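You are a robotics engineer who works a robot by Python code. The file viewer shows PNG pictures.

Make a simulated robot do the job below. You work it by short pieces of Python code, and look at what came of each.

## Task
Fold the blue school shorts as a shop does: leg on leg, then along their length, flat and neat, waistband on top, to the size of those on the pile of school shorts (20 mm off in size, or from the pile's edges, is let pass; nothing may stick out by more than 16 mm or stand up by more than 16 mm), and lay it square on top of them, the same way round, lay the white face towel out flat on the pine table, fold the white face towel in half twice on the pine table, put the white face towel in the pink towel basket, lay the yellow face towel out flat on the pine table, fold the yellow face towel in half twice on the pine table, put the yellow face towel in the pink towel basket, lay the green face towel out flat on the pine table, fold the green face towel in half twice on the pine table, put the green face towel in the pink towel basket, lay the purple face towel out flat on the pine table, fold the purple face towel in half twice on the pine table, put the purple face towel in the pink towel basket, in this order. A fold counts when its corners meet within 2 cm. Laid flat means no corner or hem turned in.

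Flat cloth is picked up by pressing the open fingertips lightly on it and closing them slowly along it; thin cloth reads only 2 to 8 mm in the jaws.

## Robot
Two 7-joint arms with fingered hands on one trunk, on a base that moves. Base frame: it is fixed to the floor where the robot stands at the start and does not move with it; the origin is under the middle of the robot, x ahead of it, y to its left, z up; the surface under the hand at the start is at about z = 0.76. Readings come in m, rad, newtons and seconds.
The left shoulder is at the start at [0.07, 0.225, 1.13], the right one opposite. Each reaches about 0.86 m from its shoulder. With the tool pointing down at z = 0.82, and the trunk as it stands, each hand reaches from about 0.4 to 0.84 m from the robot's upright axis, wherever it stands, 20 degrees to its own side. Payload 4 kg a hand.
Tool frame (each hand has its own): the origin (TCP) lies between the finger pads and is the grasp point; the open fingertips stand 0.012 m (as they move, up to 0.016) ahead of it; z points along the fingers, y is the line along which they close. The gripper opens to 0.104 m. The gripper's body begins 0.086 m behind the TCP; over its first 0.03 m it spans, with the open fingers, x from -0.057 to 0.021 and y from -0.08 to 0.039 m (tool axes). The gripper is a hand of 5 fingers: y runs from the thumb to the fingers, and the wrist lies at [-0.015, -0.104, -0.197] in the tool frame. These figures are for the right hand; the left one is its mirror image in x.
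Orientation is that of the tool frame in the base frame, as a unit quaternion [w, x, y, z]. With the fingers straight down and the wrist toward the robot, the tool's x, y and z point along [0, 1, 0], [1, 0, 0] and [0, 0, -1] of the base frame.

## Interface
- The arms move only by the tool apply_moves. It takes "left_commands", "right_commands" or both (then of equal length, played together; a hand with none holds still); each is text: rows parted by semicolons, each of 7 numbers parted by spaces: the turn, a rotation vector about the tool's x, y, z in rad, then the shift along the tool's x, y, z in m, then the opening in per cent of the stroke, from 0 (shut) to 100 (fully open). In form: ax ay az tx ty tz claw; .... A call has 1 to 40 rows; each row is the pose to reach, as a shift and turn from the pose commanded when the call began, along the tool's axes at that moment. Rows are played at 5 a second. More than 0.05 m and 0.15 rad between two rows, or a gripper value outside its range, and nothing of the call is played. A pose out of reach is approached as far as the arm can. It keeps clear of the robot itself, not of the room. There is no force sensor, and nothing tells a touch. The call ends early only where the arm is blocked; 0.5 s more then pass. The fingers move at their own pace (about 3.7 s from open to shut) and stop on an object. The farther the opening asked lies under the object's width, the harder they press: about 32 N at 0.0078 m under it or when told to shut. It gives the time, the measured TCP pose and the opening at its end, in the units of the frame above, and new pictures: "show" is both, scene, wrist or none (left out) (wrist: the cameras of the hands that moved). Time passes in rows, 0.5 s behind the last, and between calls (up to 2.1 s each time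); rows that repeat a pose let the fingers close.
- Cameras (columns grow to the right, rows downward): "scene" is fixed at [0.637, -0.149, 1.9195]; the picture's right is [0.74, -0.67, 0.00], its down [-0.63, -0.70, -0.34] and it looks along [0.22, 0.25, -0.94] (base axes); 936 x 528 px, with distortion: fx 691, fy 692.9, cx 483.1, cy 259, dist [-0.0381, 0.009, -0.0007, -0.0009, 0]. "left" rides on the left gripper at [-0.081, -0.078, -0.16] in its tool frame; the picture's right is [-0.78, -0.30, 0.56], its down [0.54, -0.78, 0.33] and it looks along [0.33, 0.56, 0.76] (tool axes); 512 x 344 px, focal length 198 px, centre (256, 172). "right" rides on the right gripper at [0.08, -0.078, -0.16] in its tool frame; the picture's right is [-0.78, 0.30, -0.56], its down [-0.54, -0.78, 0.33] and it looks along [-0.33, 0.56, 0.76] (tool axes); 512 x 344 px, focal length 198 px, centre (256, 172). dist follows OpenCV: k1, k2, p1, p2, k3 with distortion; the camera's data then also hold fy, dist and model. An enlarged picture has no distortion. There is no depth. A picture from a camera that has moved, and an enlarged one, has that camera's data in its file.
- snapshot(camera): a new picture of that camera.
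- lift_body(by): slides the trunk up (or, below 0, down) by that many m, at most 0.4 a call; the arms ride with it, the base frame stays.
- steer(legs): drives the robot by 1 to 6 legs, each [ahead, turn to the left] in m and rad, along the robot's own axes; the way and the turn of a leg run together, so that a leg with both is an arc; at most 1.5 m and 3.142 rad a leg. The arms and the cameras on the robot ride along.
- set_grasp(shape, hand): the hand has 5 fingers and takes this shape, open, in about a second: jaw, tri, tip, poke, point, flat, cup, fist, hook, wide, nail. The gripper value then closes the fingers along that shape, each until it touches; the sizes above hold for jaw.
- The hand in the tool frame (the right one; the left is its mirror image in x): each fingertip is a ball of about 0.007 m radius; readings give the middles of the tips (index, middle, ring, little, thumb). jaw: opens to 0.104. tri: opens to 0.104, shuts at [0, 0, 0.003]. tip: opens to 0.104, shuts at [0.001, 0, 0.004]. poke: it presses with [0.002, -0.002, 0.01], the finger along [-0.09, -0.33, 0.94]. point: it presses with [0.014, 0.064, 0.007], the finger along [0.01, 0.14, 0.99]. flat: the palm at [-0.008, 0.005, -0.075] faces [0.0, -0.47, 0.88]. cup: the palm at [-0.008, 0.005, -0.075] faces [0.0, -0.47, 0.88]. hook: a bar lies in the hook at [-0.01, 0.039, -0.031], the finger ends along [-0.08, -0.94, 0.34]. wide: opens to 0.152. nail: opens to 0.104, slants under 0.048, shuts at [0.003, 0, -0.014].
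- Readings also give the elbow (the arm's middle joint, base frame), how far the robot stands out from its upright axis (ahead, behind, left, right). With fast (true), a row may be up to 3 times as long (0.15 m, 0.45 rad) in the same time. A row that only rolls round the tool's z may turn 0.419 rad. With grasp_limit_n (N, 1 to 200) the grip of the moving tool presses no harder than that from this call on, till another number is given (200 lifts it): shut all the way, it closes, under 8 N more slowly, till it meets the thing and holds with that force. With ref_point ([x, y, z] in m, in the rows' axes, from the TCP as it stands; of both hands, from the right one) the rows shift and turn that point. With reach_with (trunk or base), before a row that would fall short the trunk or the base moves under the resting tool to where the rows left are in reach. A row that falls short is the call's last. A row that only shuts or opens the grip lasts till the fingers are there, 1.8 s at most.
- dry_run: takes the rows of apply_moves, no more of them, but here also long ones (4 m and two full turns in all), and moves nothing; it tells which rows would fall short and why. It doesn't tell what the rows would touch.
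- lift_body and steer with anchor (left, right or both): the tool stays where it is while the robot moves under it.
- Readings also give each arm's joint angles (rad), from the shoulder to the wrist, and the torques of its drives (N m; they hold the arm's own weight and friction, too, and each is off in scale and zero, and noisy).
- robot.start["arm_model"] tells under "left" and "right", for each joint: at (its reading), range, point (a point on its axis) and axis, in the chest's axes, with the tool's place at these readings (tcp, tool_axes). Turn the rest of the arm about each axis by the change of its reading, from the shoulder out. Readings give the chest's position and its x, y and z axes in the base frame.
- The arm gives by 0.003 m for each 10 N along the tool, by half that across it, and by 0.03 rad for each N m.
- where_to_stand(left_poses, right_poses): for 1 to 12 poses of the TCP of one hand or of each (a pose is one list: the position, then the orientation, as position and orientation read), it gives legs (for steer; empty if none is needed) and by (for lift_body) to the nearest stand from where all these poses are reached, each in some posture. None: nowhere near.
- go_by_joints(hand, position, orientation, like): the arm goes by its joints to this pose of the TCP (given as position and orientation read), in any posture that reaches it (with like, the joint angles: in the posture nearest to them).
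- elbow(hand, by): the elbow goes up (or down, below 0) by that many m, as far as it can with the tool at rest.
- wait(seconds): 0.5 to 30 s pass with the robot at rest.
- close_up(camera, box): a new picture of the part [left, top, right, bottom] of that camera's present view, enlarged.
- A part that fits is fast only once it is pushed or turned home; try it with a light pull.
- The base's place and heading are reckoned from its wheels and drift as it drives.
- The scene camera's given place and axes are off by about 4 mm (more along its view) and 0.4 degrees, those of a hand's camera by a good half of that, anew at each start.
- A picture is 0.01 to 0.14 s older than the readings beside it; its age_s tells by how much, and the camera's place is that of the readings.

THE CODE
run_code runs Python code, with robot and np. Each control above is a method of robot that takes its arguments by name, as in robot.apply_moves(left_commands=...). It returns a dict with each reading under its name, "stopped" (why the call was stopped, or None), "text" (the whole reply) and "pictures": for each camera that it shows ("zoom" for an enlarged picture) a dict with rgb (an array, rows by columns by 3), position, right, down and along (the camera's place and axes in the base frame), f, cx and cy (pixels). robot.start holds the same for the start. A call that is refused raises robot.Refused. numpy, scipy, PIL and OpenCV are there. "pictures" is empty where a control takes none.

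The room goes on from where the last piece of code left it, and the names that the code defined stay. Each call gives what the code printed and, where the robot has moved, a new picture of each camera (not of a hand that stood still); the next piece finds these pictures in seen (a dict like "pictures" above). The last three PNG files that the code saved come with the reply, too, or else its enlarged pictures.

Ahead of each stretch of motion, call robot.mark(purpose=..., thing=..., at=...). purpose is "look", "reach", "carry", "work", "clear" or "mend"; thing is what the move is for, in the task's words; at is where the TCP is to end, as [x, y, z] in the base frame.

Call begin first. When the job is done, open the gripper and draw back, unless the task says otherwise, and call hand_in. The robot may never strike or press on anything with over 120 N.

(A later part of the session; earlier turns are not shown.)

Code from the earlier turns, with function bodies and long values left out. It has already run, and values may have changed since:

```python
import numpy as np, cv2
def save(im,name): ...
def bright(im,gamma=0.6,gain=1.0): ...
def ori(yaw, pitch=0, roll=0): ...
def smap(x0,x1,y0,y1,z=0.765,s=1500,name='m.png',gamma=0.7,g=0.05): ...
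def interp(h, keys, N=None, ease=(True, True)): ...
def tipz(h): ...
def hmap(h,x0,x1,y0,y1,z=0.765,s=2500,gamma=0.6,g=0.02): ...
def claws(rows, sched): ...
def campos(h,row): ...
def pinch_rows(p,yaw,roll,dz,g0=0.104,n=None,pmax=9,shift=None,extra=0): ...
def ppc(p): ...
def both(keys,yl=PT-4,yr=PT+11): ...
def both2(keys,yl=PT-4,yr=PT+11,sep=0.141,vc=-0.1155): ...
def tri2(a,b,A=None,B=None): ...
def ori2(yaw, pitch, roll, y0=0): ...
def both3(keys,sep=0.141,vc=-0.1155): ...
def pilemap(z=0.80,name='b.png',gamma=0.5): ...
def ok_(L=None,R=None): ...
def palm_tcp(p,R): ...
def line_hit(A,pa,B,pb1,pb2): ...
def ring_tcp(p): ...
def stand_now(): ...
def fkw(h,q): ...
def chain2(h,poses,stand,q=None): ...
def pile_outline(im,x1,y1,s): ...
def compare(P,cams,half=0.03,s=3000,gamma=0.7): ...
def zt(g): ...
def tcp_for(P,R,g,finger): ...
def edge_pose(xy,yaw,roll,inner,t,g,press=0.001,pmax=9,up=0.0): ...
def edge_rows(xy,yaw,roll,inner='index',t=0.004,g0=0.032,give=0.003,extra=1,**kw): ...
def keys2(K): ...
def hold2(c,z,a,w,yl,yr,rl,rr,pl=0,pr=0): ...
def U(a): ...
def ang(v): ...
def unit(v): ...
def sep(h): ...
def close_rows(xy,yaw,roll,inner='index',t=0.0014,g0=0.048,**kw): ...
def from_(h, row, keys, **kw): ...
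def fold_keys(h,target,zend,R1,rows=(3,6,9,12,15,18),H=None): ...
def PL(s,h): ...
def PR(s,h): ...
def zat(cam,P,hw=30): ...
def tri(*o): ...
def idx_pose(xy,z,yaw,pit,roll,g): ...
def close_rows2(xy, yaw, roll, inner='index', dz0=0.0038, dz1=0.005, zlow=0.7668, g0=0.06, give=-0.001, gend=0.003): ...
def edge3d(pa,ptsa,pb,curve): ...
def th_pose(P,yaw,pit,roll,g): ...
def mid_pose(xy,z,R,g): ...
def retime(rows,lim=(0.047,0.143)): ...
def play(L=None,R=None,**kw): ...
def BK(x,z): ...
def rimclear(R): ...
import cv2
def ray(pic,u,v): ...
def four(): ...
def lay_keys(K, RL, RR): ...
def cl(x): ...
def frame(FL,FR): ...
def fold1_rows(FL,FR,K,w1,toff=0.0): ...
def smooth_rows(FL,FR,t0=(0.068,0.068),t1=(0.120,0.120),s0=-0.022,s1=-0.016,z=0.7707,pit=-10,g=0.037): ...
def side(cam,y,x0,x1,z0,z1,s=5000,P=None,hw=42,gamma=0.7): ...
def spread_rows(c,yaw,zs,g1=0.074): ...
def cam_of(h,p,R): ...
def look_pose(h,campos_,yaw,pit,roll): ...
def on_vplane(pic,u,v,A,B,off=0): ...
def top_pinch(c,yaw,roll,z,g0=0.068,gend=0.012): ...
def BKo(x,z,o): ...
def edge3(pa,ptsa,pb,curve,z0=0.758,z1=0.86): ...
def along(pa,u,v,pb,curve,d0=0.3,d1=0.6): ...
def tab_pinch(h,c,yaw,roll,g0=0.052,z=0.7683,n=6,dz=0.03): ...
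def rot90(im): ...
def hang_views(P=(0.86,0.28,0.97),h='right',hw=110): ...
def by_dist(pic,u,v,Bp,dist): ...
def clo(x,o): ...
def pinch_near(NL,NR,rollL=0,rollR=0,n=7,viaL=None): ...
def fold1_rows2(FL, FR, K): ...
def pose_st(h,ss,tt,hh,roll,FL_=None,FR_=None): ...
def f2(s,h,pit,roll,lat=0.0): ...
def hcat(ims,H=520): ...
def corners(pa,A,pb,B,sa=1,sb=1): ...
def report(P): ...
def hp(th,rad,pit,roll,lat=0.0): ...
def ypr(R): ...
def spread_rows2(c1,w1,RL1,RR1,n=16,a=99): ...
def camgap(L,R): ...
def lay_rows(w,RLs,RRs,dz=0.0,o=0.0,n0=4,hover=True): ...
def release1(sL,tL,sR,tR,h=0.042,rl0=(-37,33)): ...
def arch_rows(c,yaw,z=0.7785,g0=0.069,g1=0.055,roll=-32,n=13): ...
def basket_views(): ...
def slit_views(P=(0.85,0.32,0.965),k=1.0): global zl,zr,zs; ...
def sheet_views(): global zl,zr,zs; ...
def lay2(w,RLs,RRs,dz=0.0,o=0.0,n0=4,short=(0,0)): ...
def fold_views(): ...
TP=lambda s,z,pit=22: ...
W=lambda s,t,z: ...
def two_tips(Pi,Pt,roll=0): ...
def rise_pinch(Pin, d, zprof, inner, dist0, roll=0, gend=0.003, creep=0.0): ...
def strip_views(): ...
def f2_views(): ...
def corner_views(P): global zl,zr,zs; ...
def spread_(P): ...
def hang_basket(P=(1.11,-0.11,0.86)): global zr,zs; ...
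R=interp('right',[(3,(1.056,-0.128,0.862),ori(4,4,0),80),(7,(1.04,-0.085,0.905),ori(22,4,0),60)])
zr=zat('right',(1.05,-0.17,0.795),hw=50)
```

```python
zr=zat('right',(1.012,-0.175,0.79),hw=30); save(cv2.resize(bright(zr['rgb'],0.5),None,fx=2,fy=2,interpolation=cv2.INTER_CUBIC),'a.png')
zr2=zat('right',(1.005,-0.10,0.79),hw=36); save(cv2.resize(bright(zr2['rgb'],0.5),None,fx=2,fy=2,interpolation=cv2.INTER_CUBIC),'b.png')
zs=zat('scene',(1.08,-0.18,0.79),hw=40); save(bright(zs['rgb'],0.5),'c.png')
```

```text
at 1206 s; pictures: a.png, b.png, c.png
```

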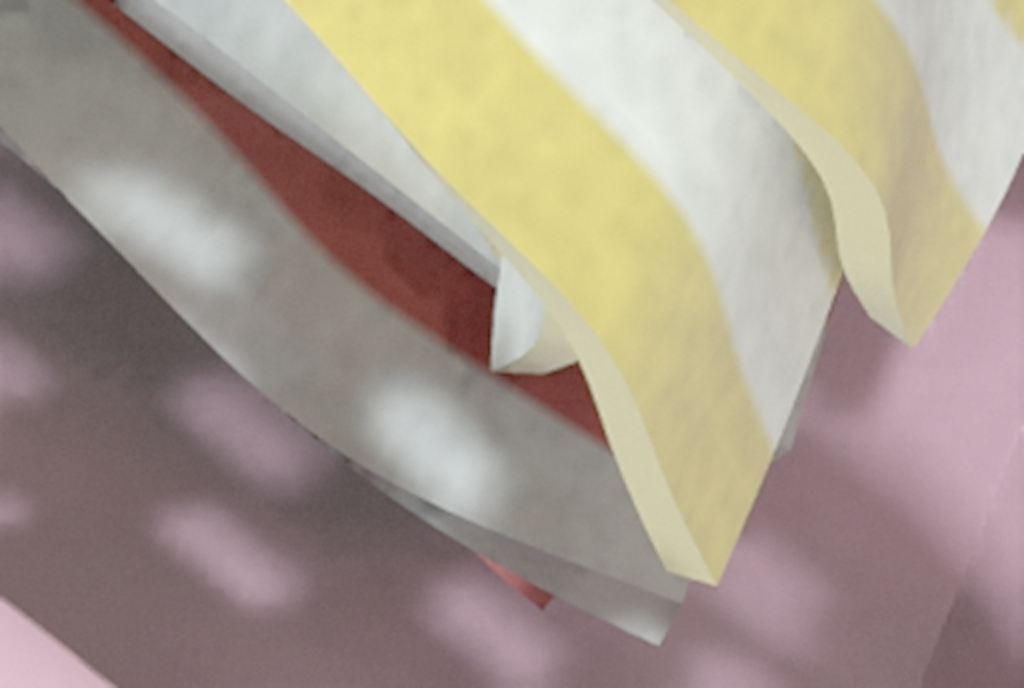

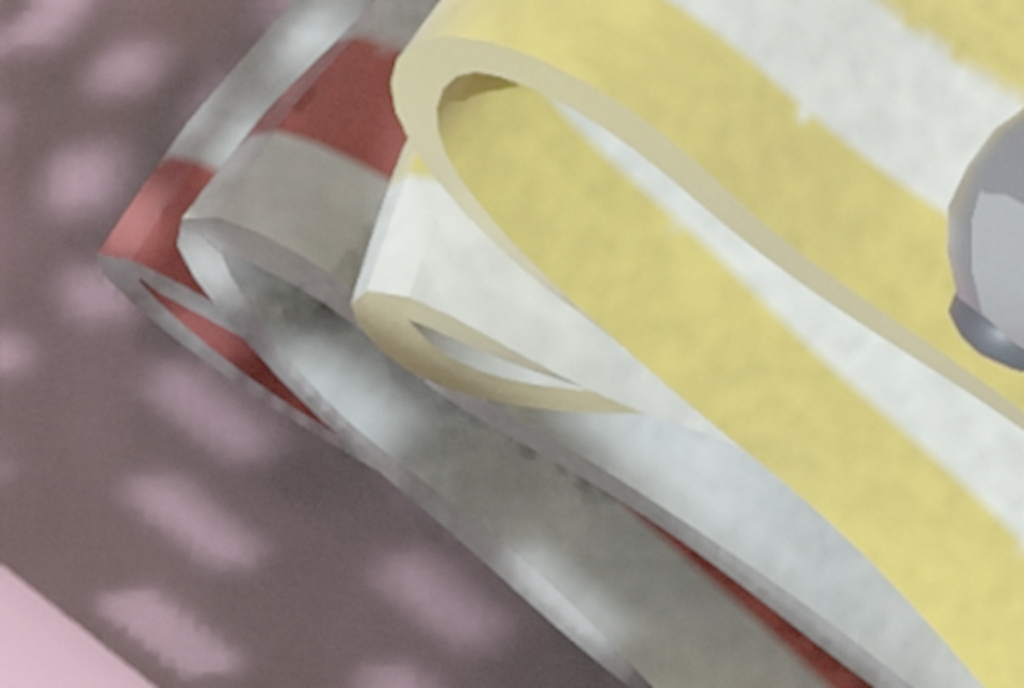

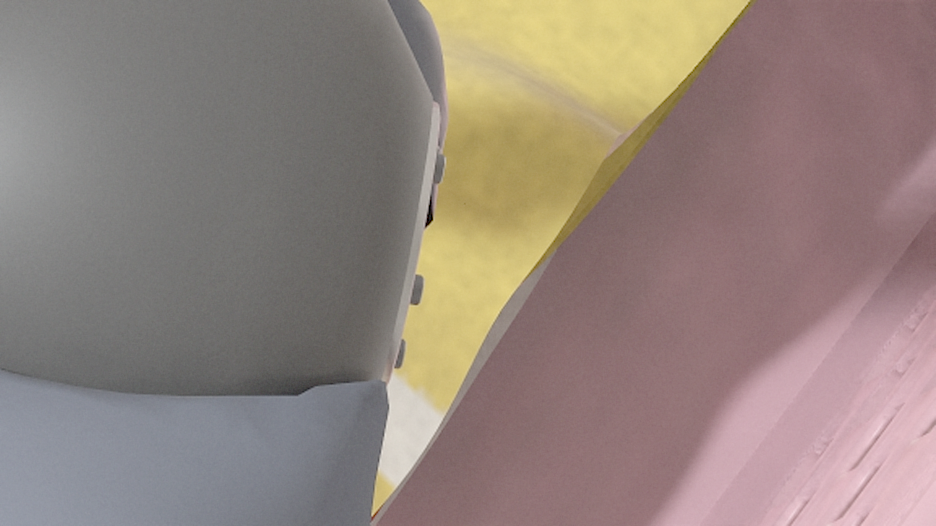

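```python
zA=zat('right',(1.015,-0.135,0.79),hw=60); save(cv2.resize(bright(zA['rgb'],0.5),None,fx=2,fy=2,interpolation=cv2.INTER_CUBIC),'a.png')
zB=zat('right',(1.08,-0.10,0.80),hw=60); save(cv2.resize(bright(zB['rgb'],0.7),None,fx=2,fy=2,interpolation=cv2.INTER_CUBIC),'b.png')
zl=zat('left',(1.07,-0.13,0.80),hw=42); save(cv2.resize(bright(zl['rgb'],0.6),None,fx=2,fy=2,interpolation=cv2.INTER_CUBIC),'c.png')
zC,zD=zr,zr2
zs=zat('scene',(1.01,-0.085,0.79),hw=22); save(bright(zs['rgb'],0.5),'c.png'); print(zA['position'])
```

```text
[ 0.9252 -0.0433  1.0579]
at 1206 s; pictures: a.png, b.png, c.png
```

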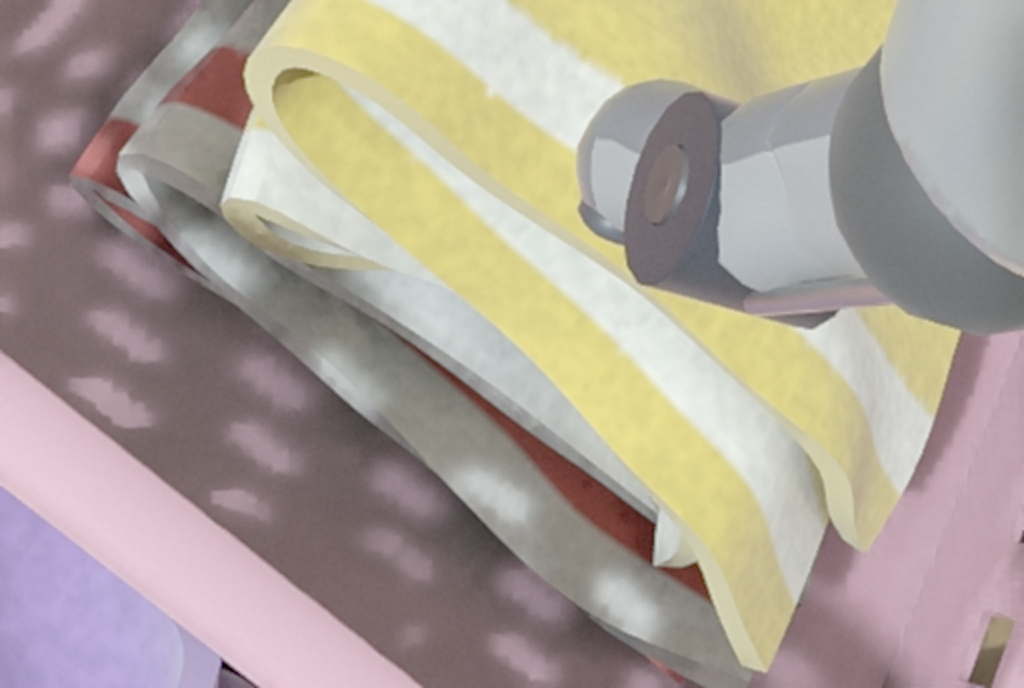

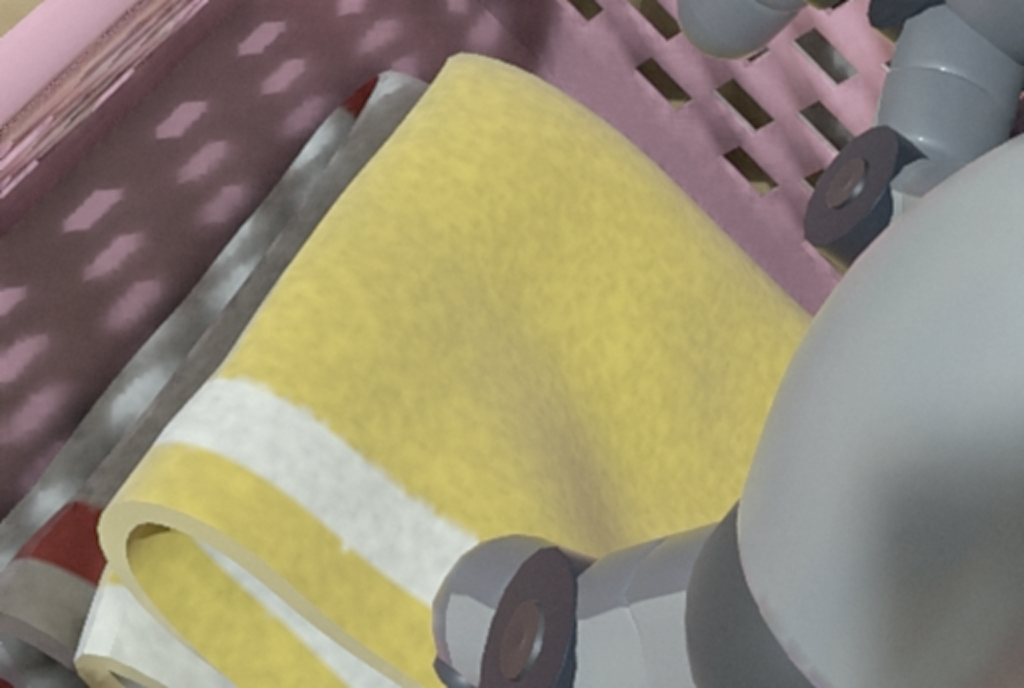

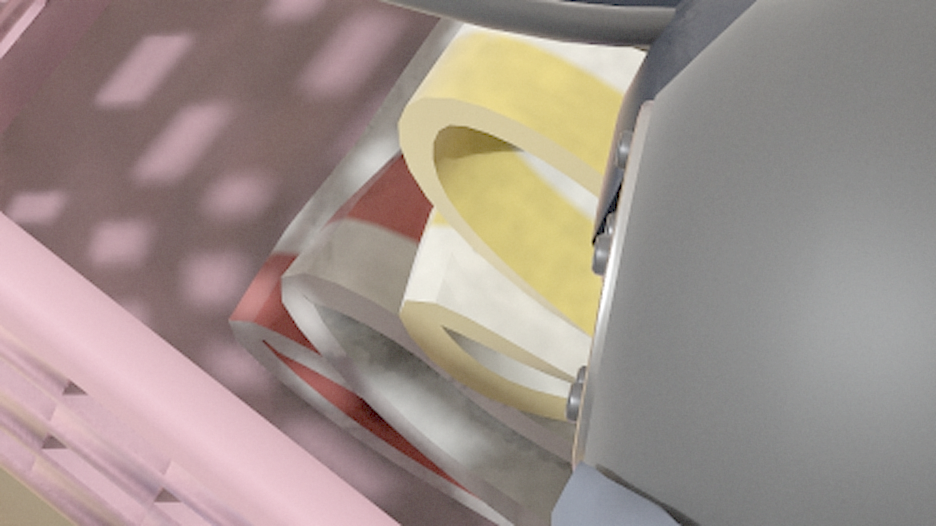

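```python
basket_views()
```

```text
map: x=1.210-row/2500  y=0.030-col/2500
   right tips [[1.0753, -0.0699, 0.9034], [1.0372, -0.0954, 0.9511], [1.0386, -0.1109, 0.9604], [1.0031, -0.0982, 0.8989]]
0.07770933019914662
at 1206 s; pictures: a.png, b.png, c.png
```

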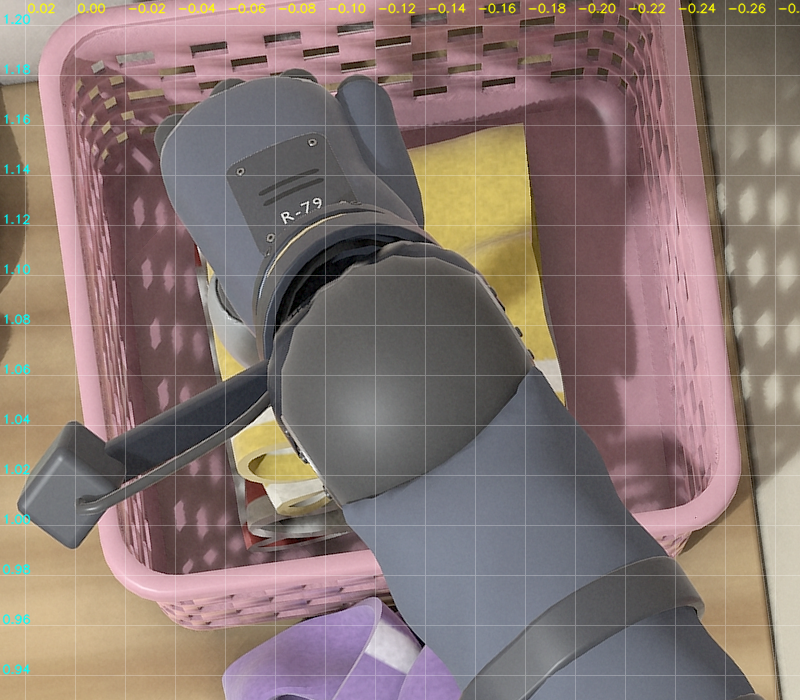

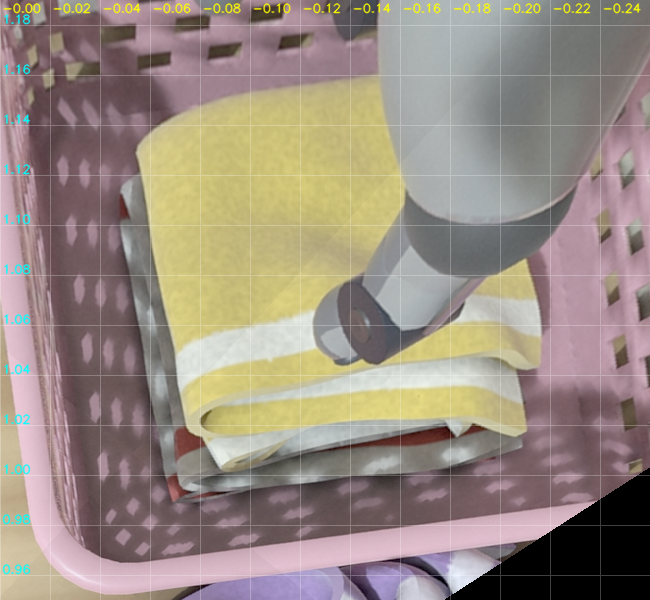

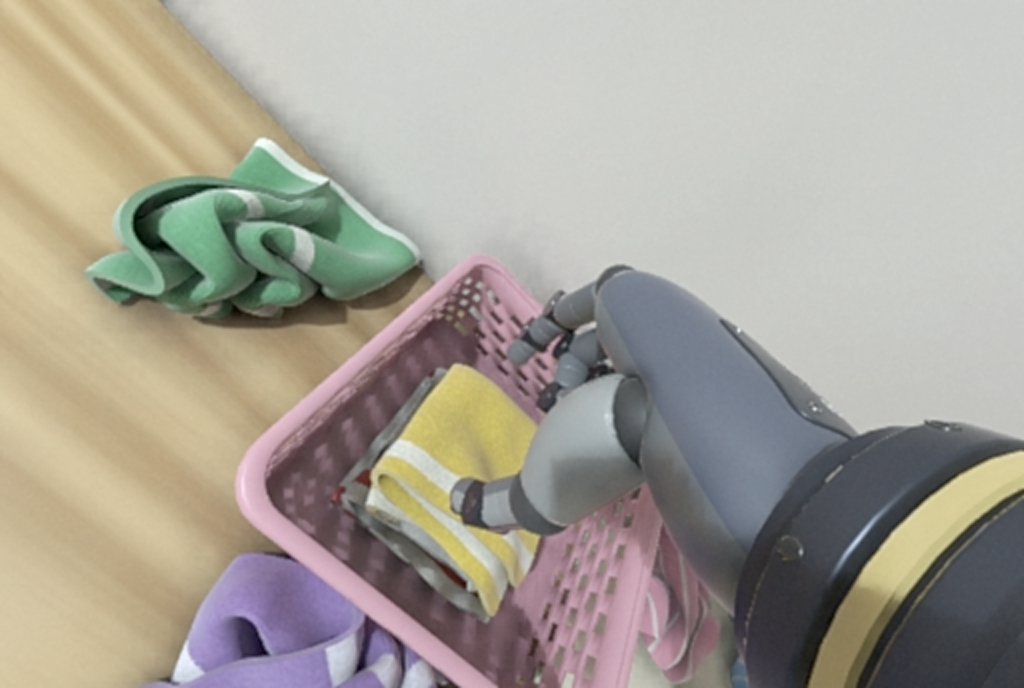

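```python
z1=zat('right',(1.01,-0.18,0.795),hw=28); z2=zat('right',(1.005,-0.09,0.795),hw=28)
print(z1['rgb'].shape, zA['rgb'].shape)
save(hcat([bright(z1['rgb'],0.6),bright(z2['rgb'],0.6)]),'a.png')
save(hcat([bright(zA['rgb'],0.6),bright(zB['rgb'],0.6)]),'b.png')
save(hcat([bright(zC['rgb'],0.6),bright(zD['rgb'],0.6)]),'c.png')
```

```text
(344, 512, 3) (344, 512, 3)
at 1206 s; pictures: a.png, b.png, c.png
```

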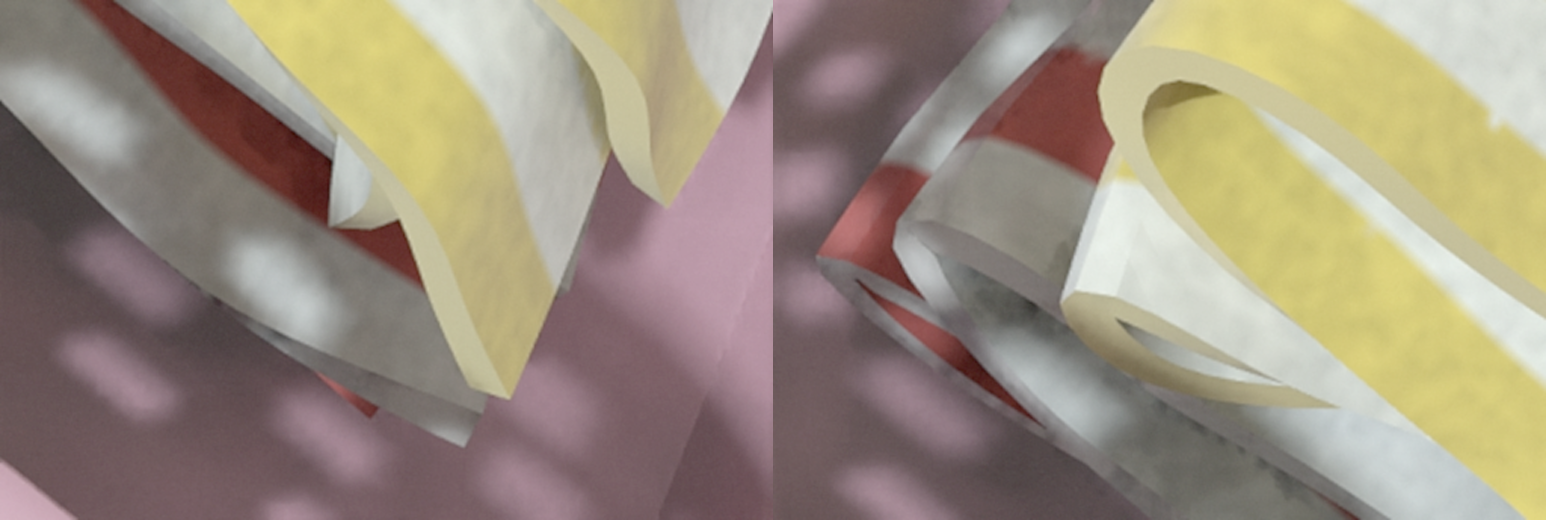

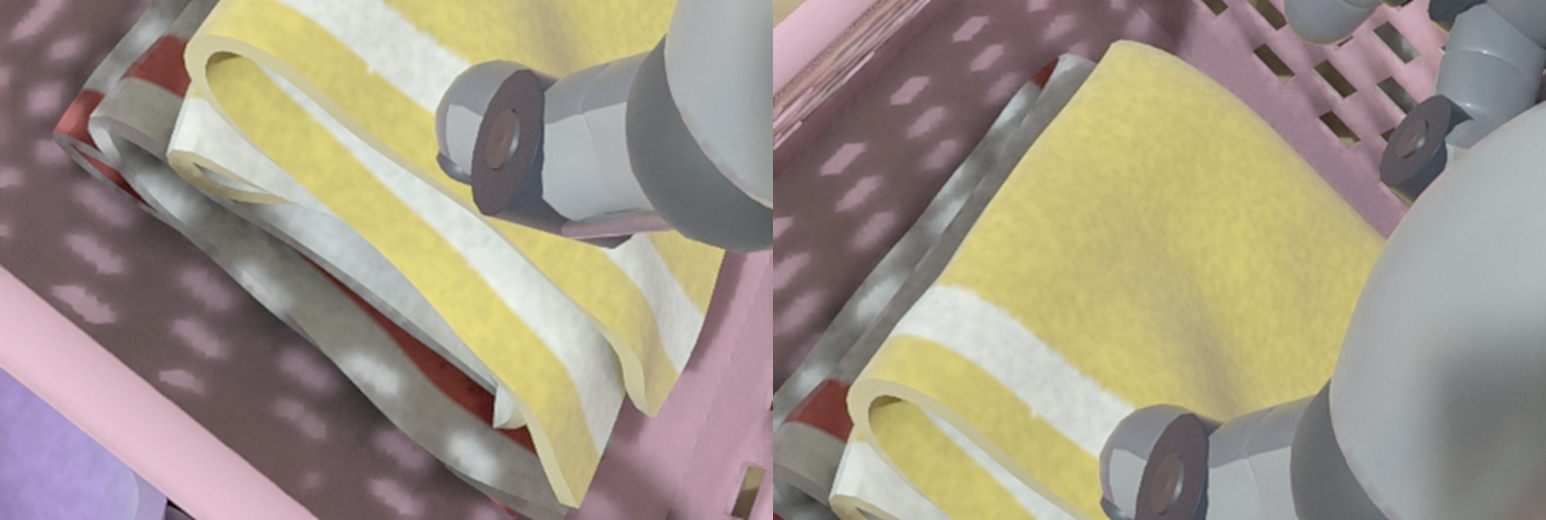

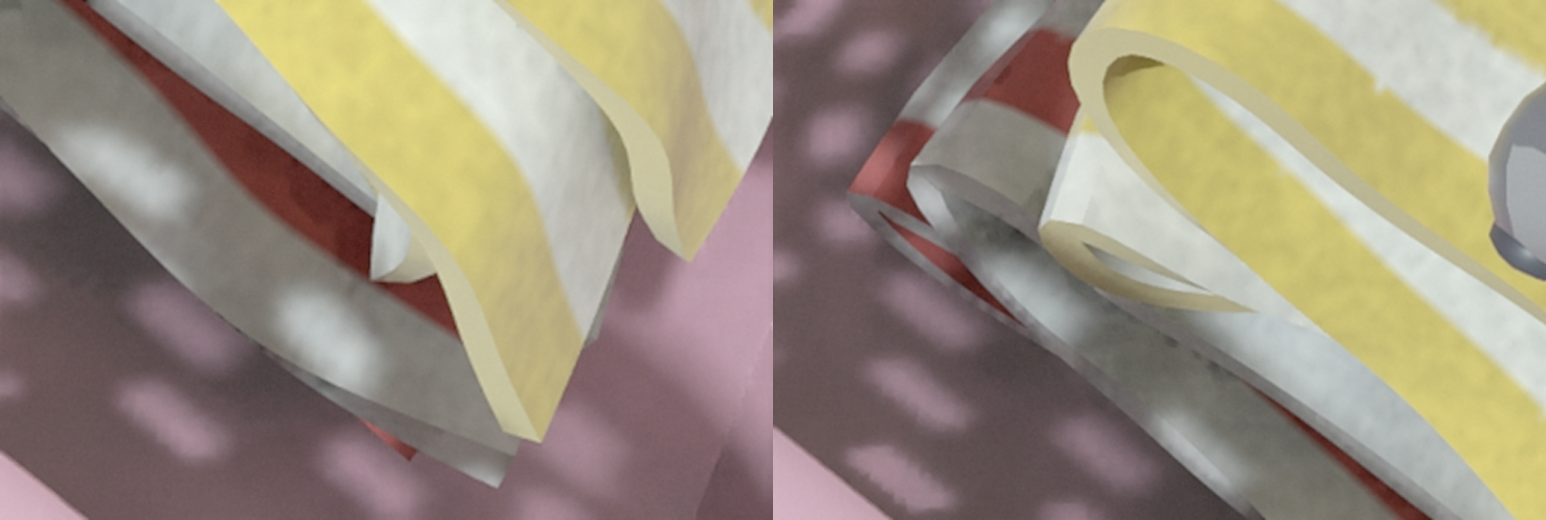

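```python
zP1,zP2=z1,z2
zP3=zat('right',(1.015,-0.135,0.795),hw=50)
yw=9; g0=0.056
Pi=np.array([1.074,-0.128])
p,R_=idx_pose(Pi,0.828,yw,0,0,g0)
rows=interp('right',[(5,p,R_,g0/0.104*100)])
rows=claws(rows,{0:60,1:60,2:g0/0.104*100,3:g0/0.104*100,4:g0/0.104*100})
print(p, rimclear(rows), rimclear([(idx_pose(Pi,0.797,yw,0,0,g0)[0],R_,0)]))
robot.mark(purpose='mend',thing='yellow face towel',at=list(p))
play(R=rows); tipz('right')
zQ1=zat('right',(1.01,-0.18,0.795),hw=45); zQ2=zat('right',(1.005,-0.09,0.795),hw=45); zQ3=zat('right',(1.03,-0.135,0.80),hw=90)
save(hcat([bright(zQ1['rgb'],0.6),bright(zQ2['rgb'],0.6)]),'a.png')
save(cv2.resize(bright(zQ3['rgb'],0.6),None,fx=2,fy=2,interpolation=cv2.INTER_CUBIC),'b.png')
print(zQ1['position'],zP1['position'])
```

```text
[ 1.0379 -0.1337  0.8309] [0.073 0.061 0.046 0.034 0.029] [0.008]
t 1207.4 stopped: None chest z 1.1332 
   right [ 1.0374 -0.1339  0.8309] err [-0.5 -0.2 -0. ] rot 0.005 gap 0.0553 q [ 1.38  0.77 -1.57  1.1   1.23 -0.79  0.48]
   right tips [[1.0718, -0.1278, 0.8265], [1.0351, -0.1435, 0.878], [1.0341, -0.1594, 0.8859], [1.0031, -0.1396, 0.828]]
[ 0.9459 -0.0681  0.9904] [ 0.9252 -0.0433  1.0579]
at 1207 s; pictures: scene, right, a.png, b.png
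```

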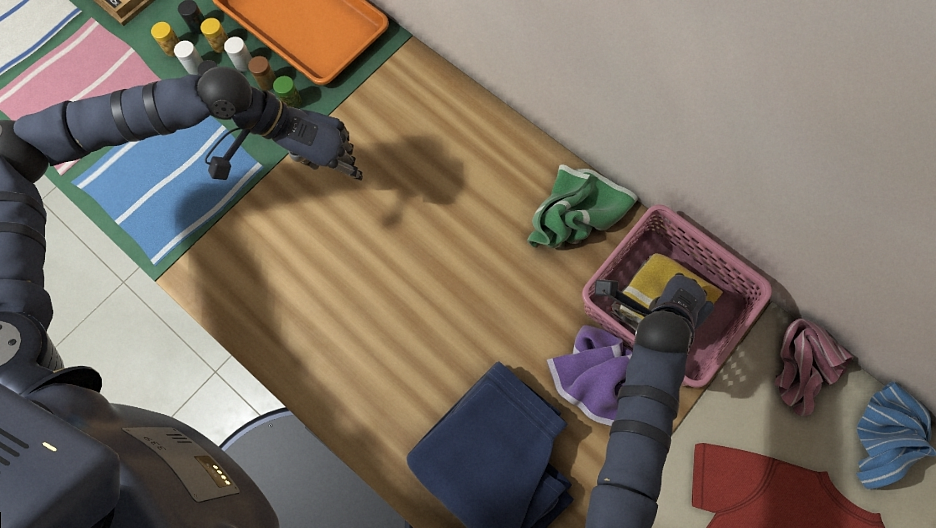

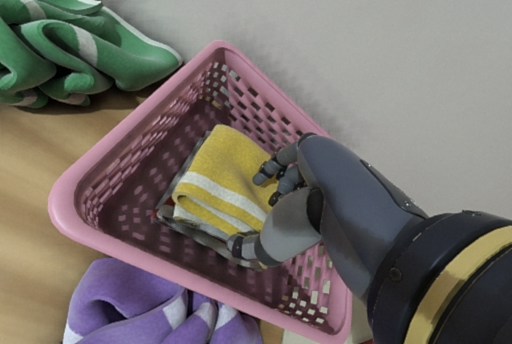

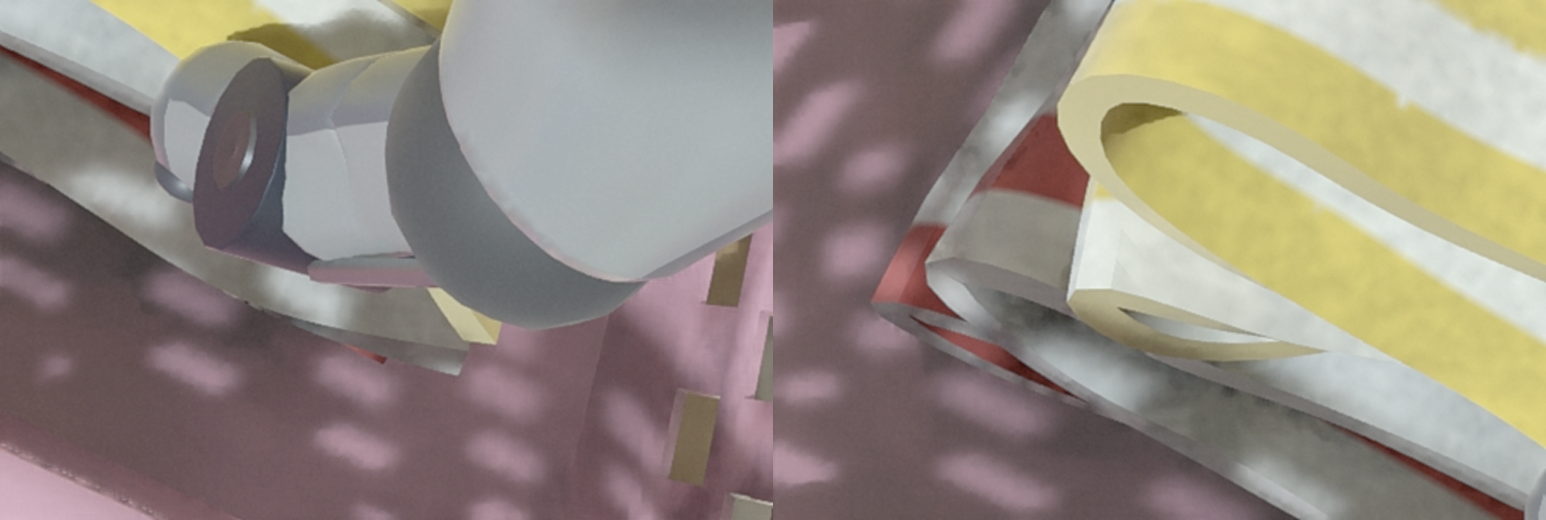

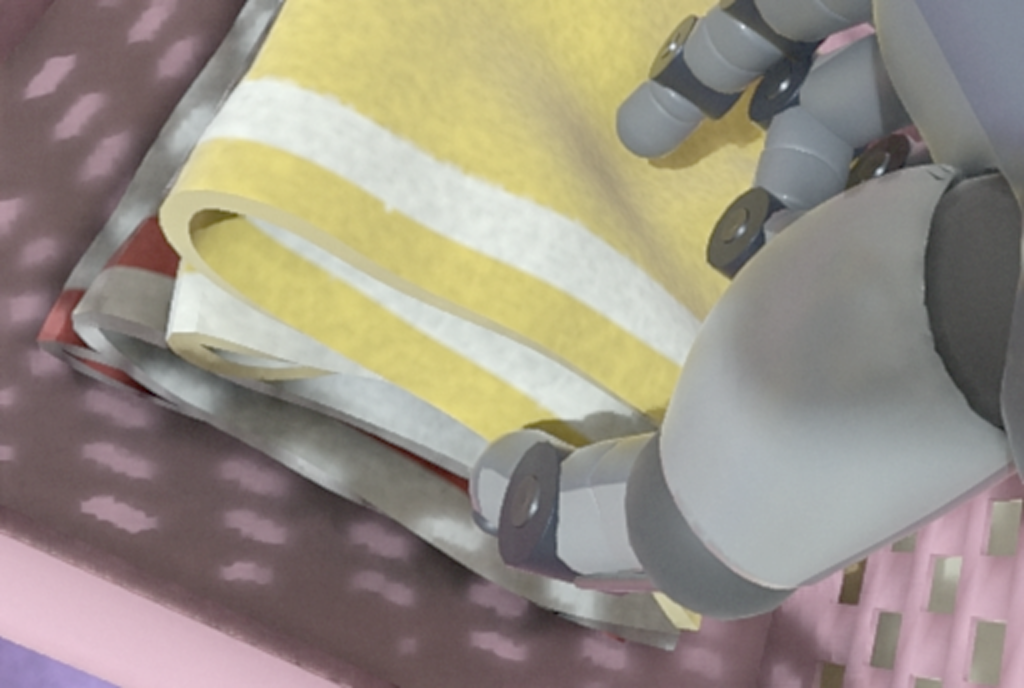

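```python
k=520/344
def T2(a,ua,va,b,ub,vb,off=773): 
    return tri((a,(ua-off)/k,va/k),(b,(ub-off)/k,vb/k))
for n,args in dict(wlow=(zP2,820,258,zQ2,875,302),wtop=(zP2,897,222,zQ2,927,263),ylow=(zP2,1063,297,zQ2,1070,293),notch=(zP2,1497,122,zQ2,1400,103),merge=(zP2,1338,406,zQ2,1328,351)).items():
    print(n,T2(*args))
print('y3',T2(zP1,510,398,zQ1,497,343,0)); print('wcorner',T2(zP1,465,445,zQ1,460,374,0))
zs=zat('scene',(1.01,-0.085,0.795),hw=28)
save(cv2.resize(bright(zs['rgb'],0.6),None,fx=1,fy=1),'a.png')
save(hmap('right',0.96,1.16,-0.23,-0.03,z=0.795,s=4000),'b.png')
```

```text
wlow (array([ 0.9896, -0.0699,  0.7713]), np.float64(4.6983690929283914e-05))
wtop (array([ 0.9935, -0.0712,  0.7827]), np.float64(3.725981050142958e-05))
ylow (array([ 0.9942, -0.0836,  0.8036]), np.float64(0.00016568633769280345))
notch (array([ 1.0213, -0.0952,  0.8304]), np.float64(0.000220874888453686))
merge (array([ 1.0145, -0.1158,  0.7742]), np.float64(0.000231227713392044))
y3 (array([ 1.0043, -0.1868,  0.8132]), np.float64(3.731658679875663e-05))
wcorner (array([ 1.0055, -0.198 ,  0.7914]), np.float64(2.8434410404258787e-05))
at 1207 s; pictures: a.png, b.png
```

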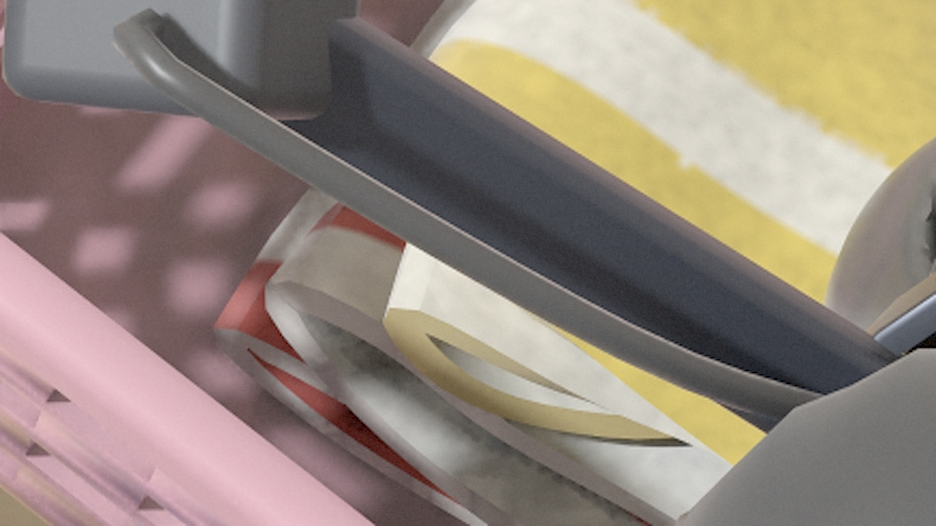

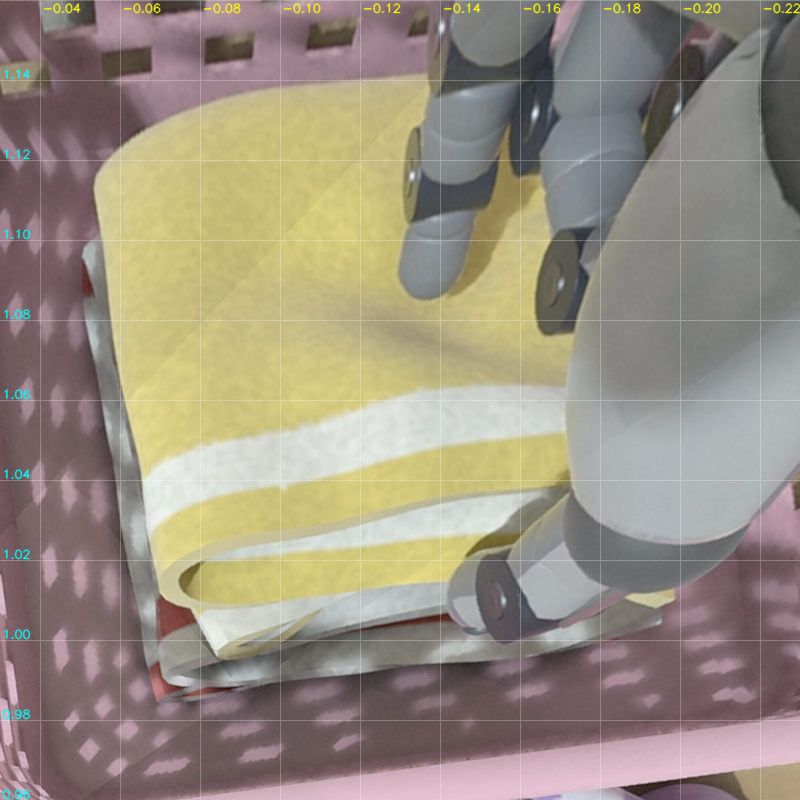

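```python
g0=0.066; Pi=np.array([1.079,-0.127]); yw=9
cr=close_rows2(Pi,yw,0,inner='index',dz0=0.0005,dz1=0.0005,zlow=0.7972,g0=g0,gend=0.008)
p0,R0,_=cr[0]; c0=g0/0.104*100
rows=interp('right',[(2,p0+[0,0,0.028],R0,c0),(6,p0,R0,c0)])
rows=claws(rows,{0:c0,1:c0,2:c0,3:c0,4:c0,5:c0})
print(rimclear(rows+cr[1:]).min())
robot.mark(purpose='mend',thing='yellow face towel',at=list(cr[-1][0]))
play(R=rows,grasp_limit_n=18); tipz('right')
zq=zat('right',(1.03,-0.125,0.80),hw=80)
save(cv2.resize(bright(zq['rgb'],0.6),None,fx=2,fy=2,interpolation=cv2.INTER_CUBIC),'b.png')
```

```text
0.008
t 1209.0 stopped: None chest z 1.1333 
   right [ 1.0374 -0.133   0.8021] err [-0.6  0.5  1.9] rot 0.007 gap 0.0678 q [ 1.33  0.74 -1.57  1.06  1.21 -0.73  0.48]
   right tips [[1.0773, -0.126, 0.7982], [1.0349, -0.1427, 0.8491], [1.034, -0.1586, 0.8571], [0.9971, -0.1402, 0.7985]]
at 1209 s; pictures: scene, right, b.png
```

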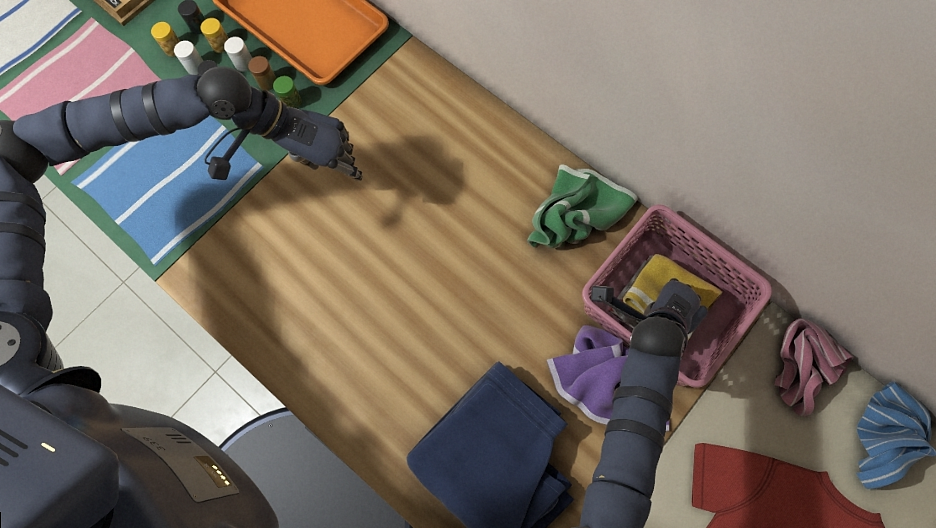

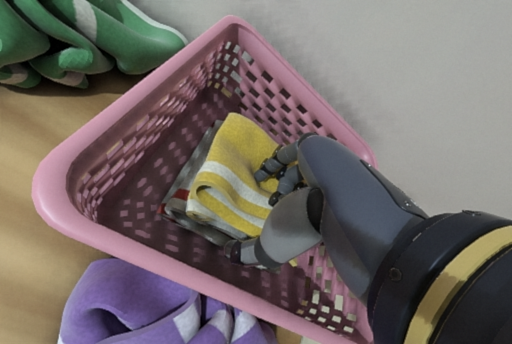

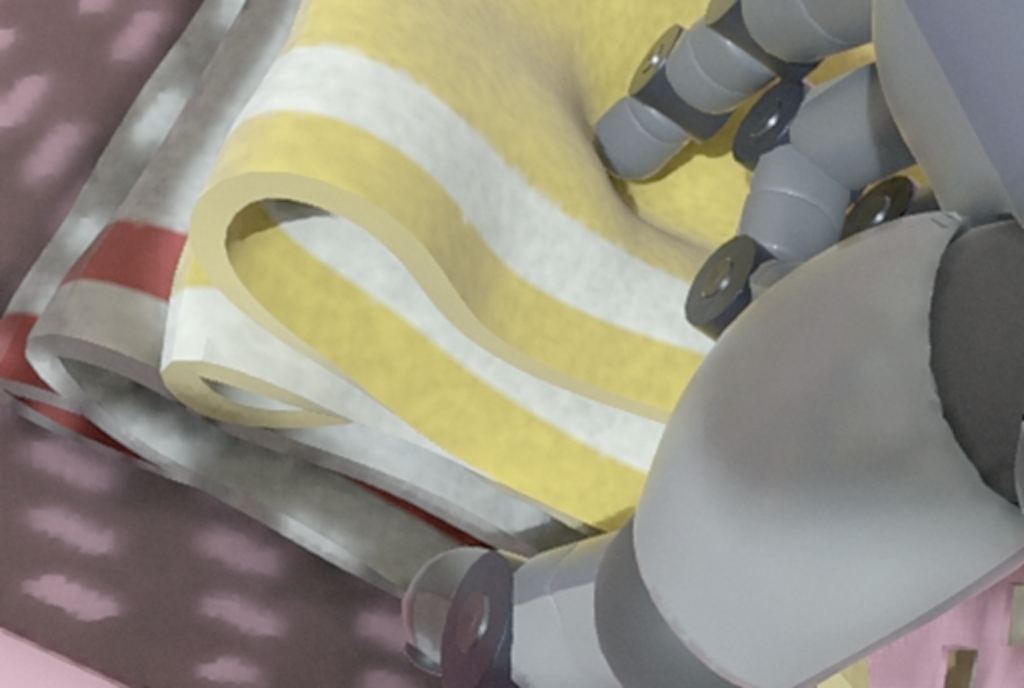

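```python
n=len(cr); rows=[]
for i in range(1,n):
    g=max(0.008,g0-0.029*(0.2*i+0.05)); s=g+0.017
    zi=0.7975; ztm=np.interp(i,[1,4,7],[0.7995,0.7995,0.7975])
    R_=ori(yw,np.degrees(np.arcsin((zi-ztm)/s)),0)
    rows.append((tcp_for([Pi[0],Pi[1],zi+0.0008*(i>=n-2)],R_,g,'index'),R_,0))
rows.append(rows[-1])
play(R=rows,grasp_limit_n=18); tipz('right'); print(sep('right'))
zq=zat('right',(1.04,-0.125,0.81),hw=90)
save(cv2.resize(bright(zq['rgb'],0.6),None,fx=2,fy=2,interpolation=cv2.INTER_CUBIC),'b.png')
zs=zat('scene',(1.04,-0.12,0.80),hw=70); save(bright(zs['rgb'],0.6),'a.png')
```

```text
t 1212.4 stopped: None chest z 1.1332 
   right [ 1.0664 -0.1307  0.8033] err [-0.7  0.2  0.9] rot 0.004 gap 0.0070 q [ 1.31  0.62 -1.47  0.78  1.46 -0.73  0.  ]
   right tips [[1.0738, -0.1266, 0.799], [1.0658, -0.1408, 0.8558], [1.0677, -0.1565, 0.8648], [1.0539, -0.1345, 0.7996]]
0.021447843714462303
at 1212 s; pictures: scene, right, b.png, a.png
```

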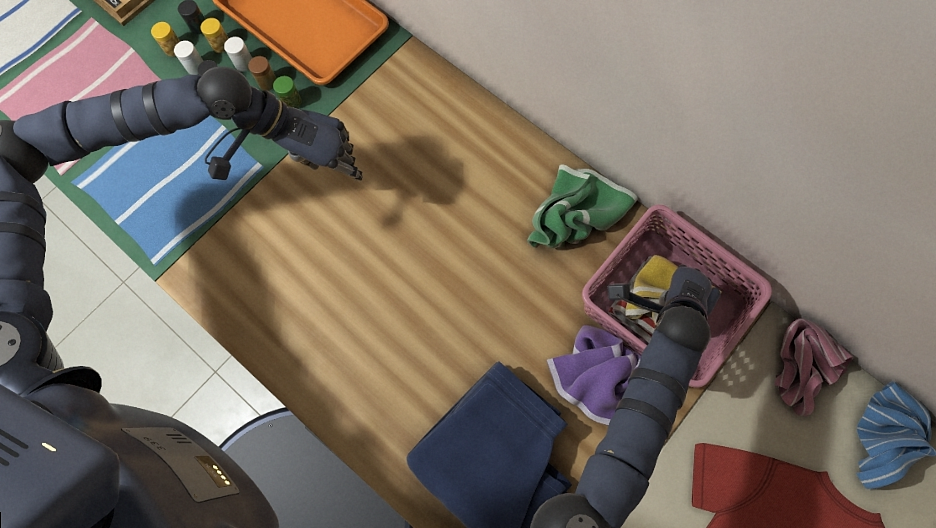

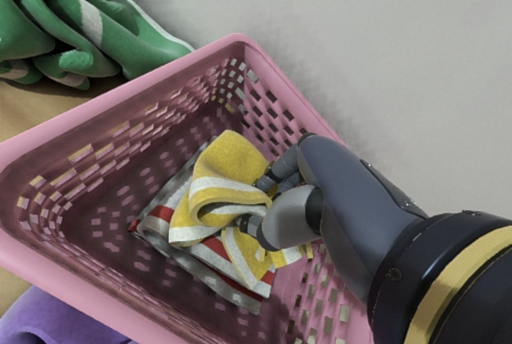

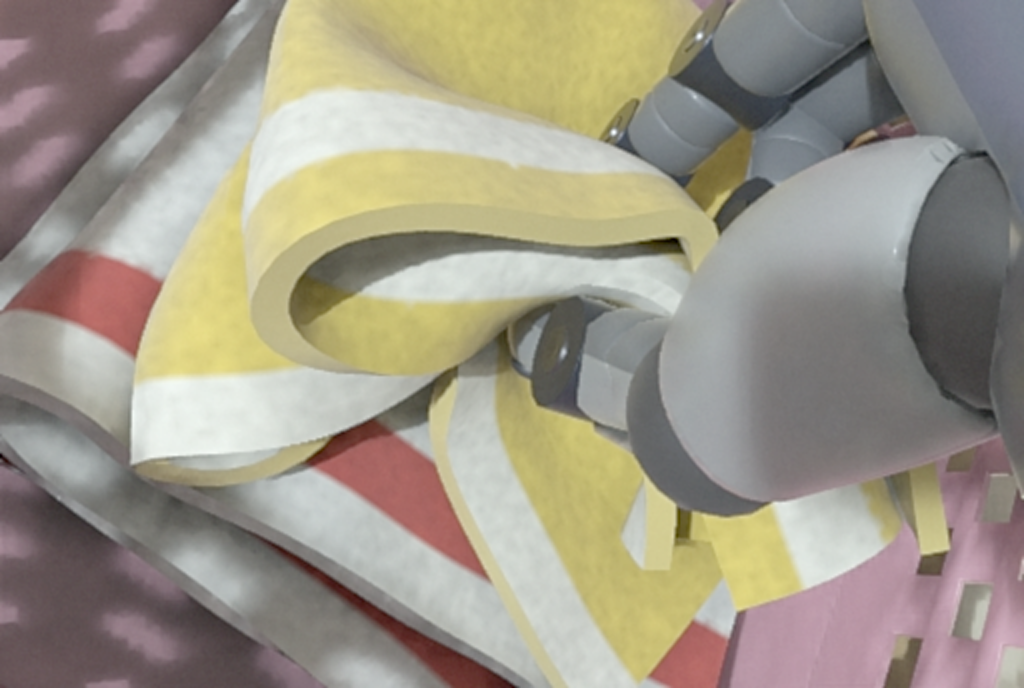

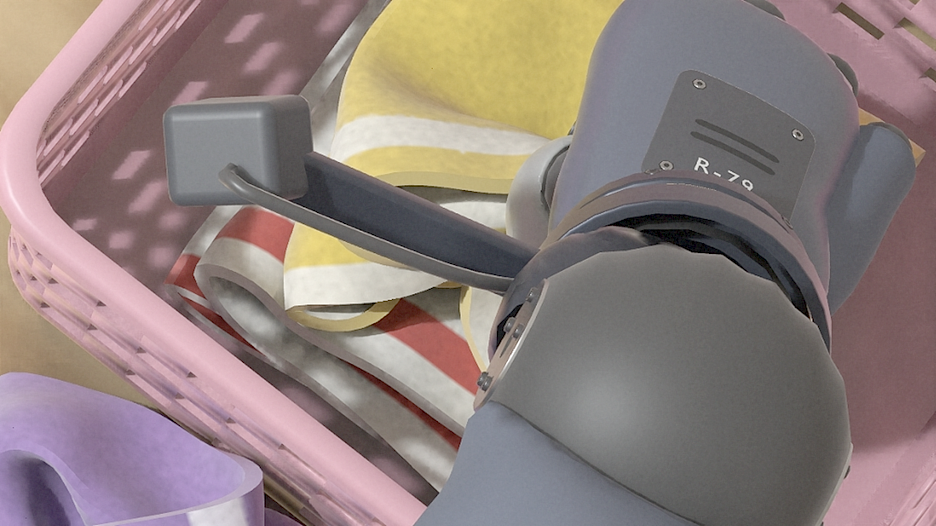

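```python
save(hmap('right',0.96,1.16,-0.24,-0.03,z=0.795,s=3500),'c.png')
p=np.array([1.081,-0.128,0.840]); R_=ori(yw,-2,0)
rows=interp('right',[(2,[1.068,-0.1305,0.816],ori(yw,0,0),0),(6,p,R_,0)])
robot.mark(purpose='mend',thing='yellow face towel',at=list(p))
play(R=rows); tipz('right'); print(sep('right'))
zq=zat('right',(1.06,-0.125,0.81),hw=100)
save(cv2.resize(bright(zq['rgb'],0.6),None,fx=2,fy=2,interpolation=cv2.INTER_CUBIC),'b.png')
save(hmap('right',0.96,1.16,-0.24,-0.03,z=0.795,s=3500),'a.png')
```

```text
t 1214.0 stopped: None chest z 1.1332 
   right [ 1.0804 -0.1274  0.8395] err [-0.6  0.6 -0.5] rot 0.002 gap 0.0067 q [ 1.37  0.56 -1.44  0.66  1.5  -0.84 -0.08]
   right tips [[1.0877, -0.1233, 0.835], [1.083, -0.1365, 0.8981], [1.0867, -0.1524, 0.9052], [1.0678, -0.1312, 0.8362]]
0.021447843714462303
at 1214 s; pictures: scene, right, c.png, b.png, a.png
```

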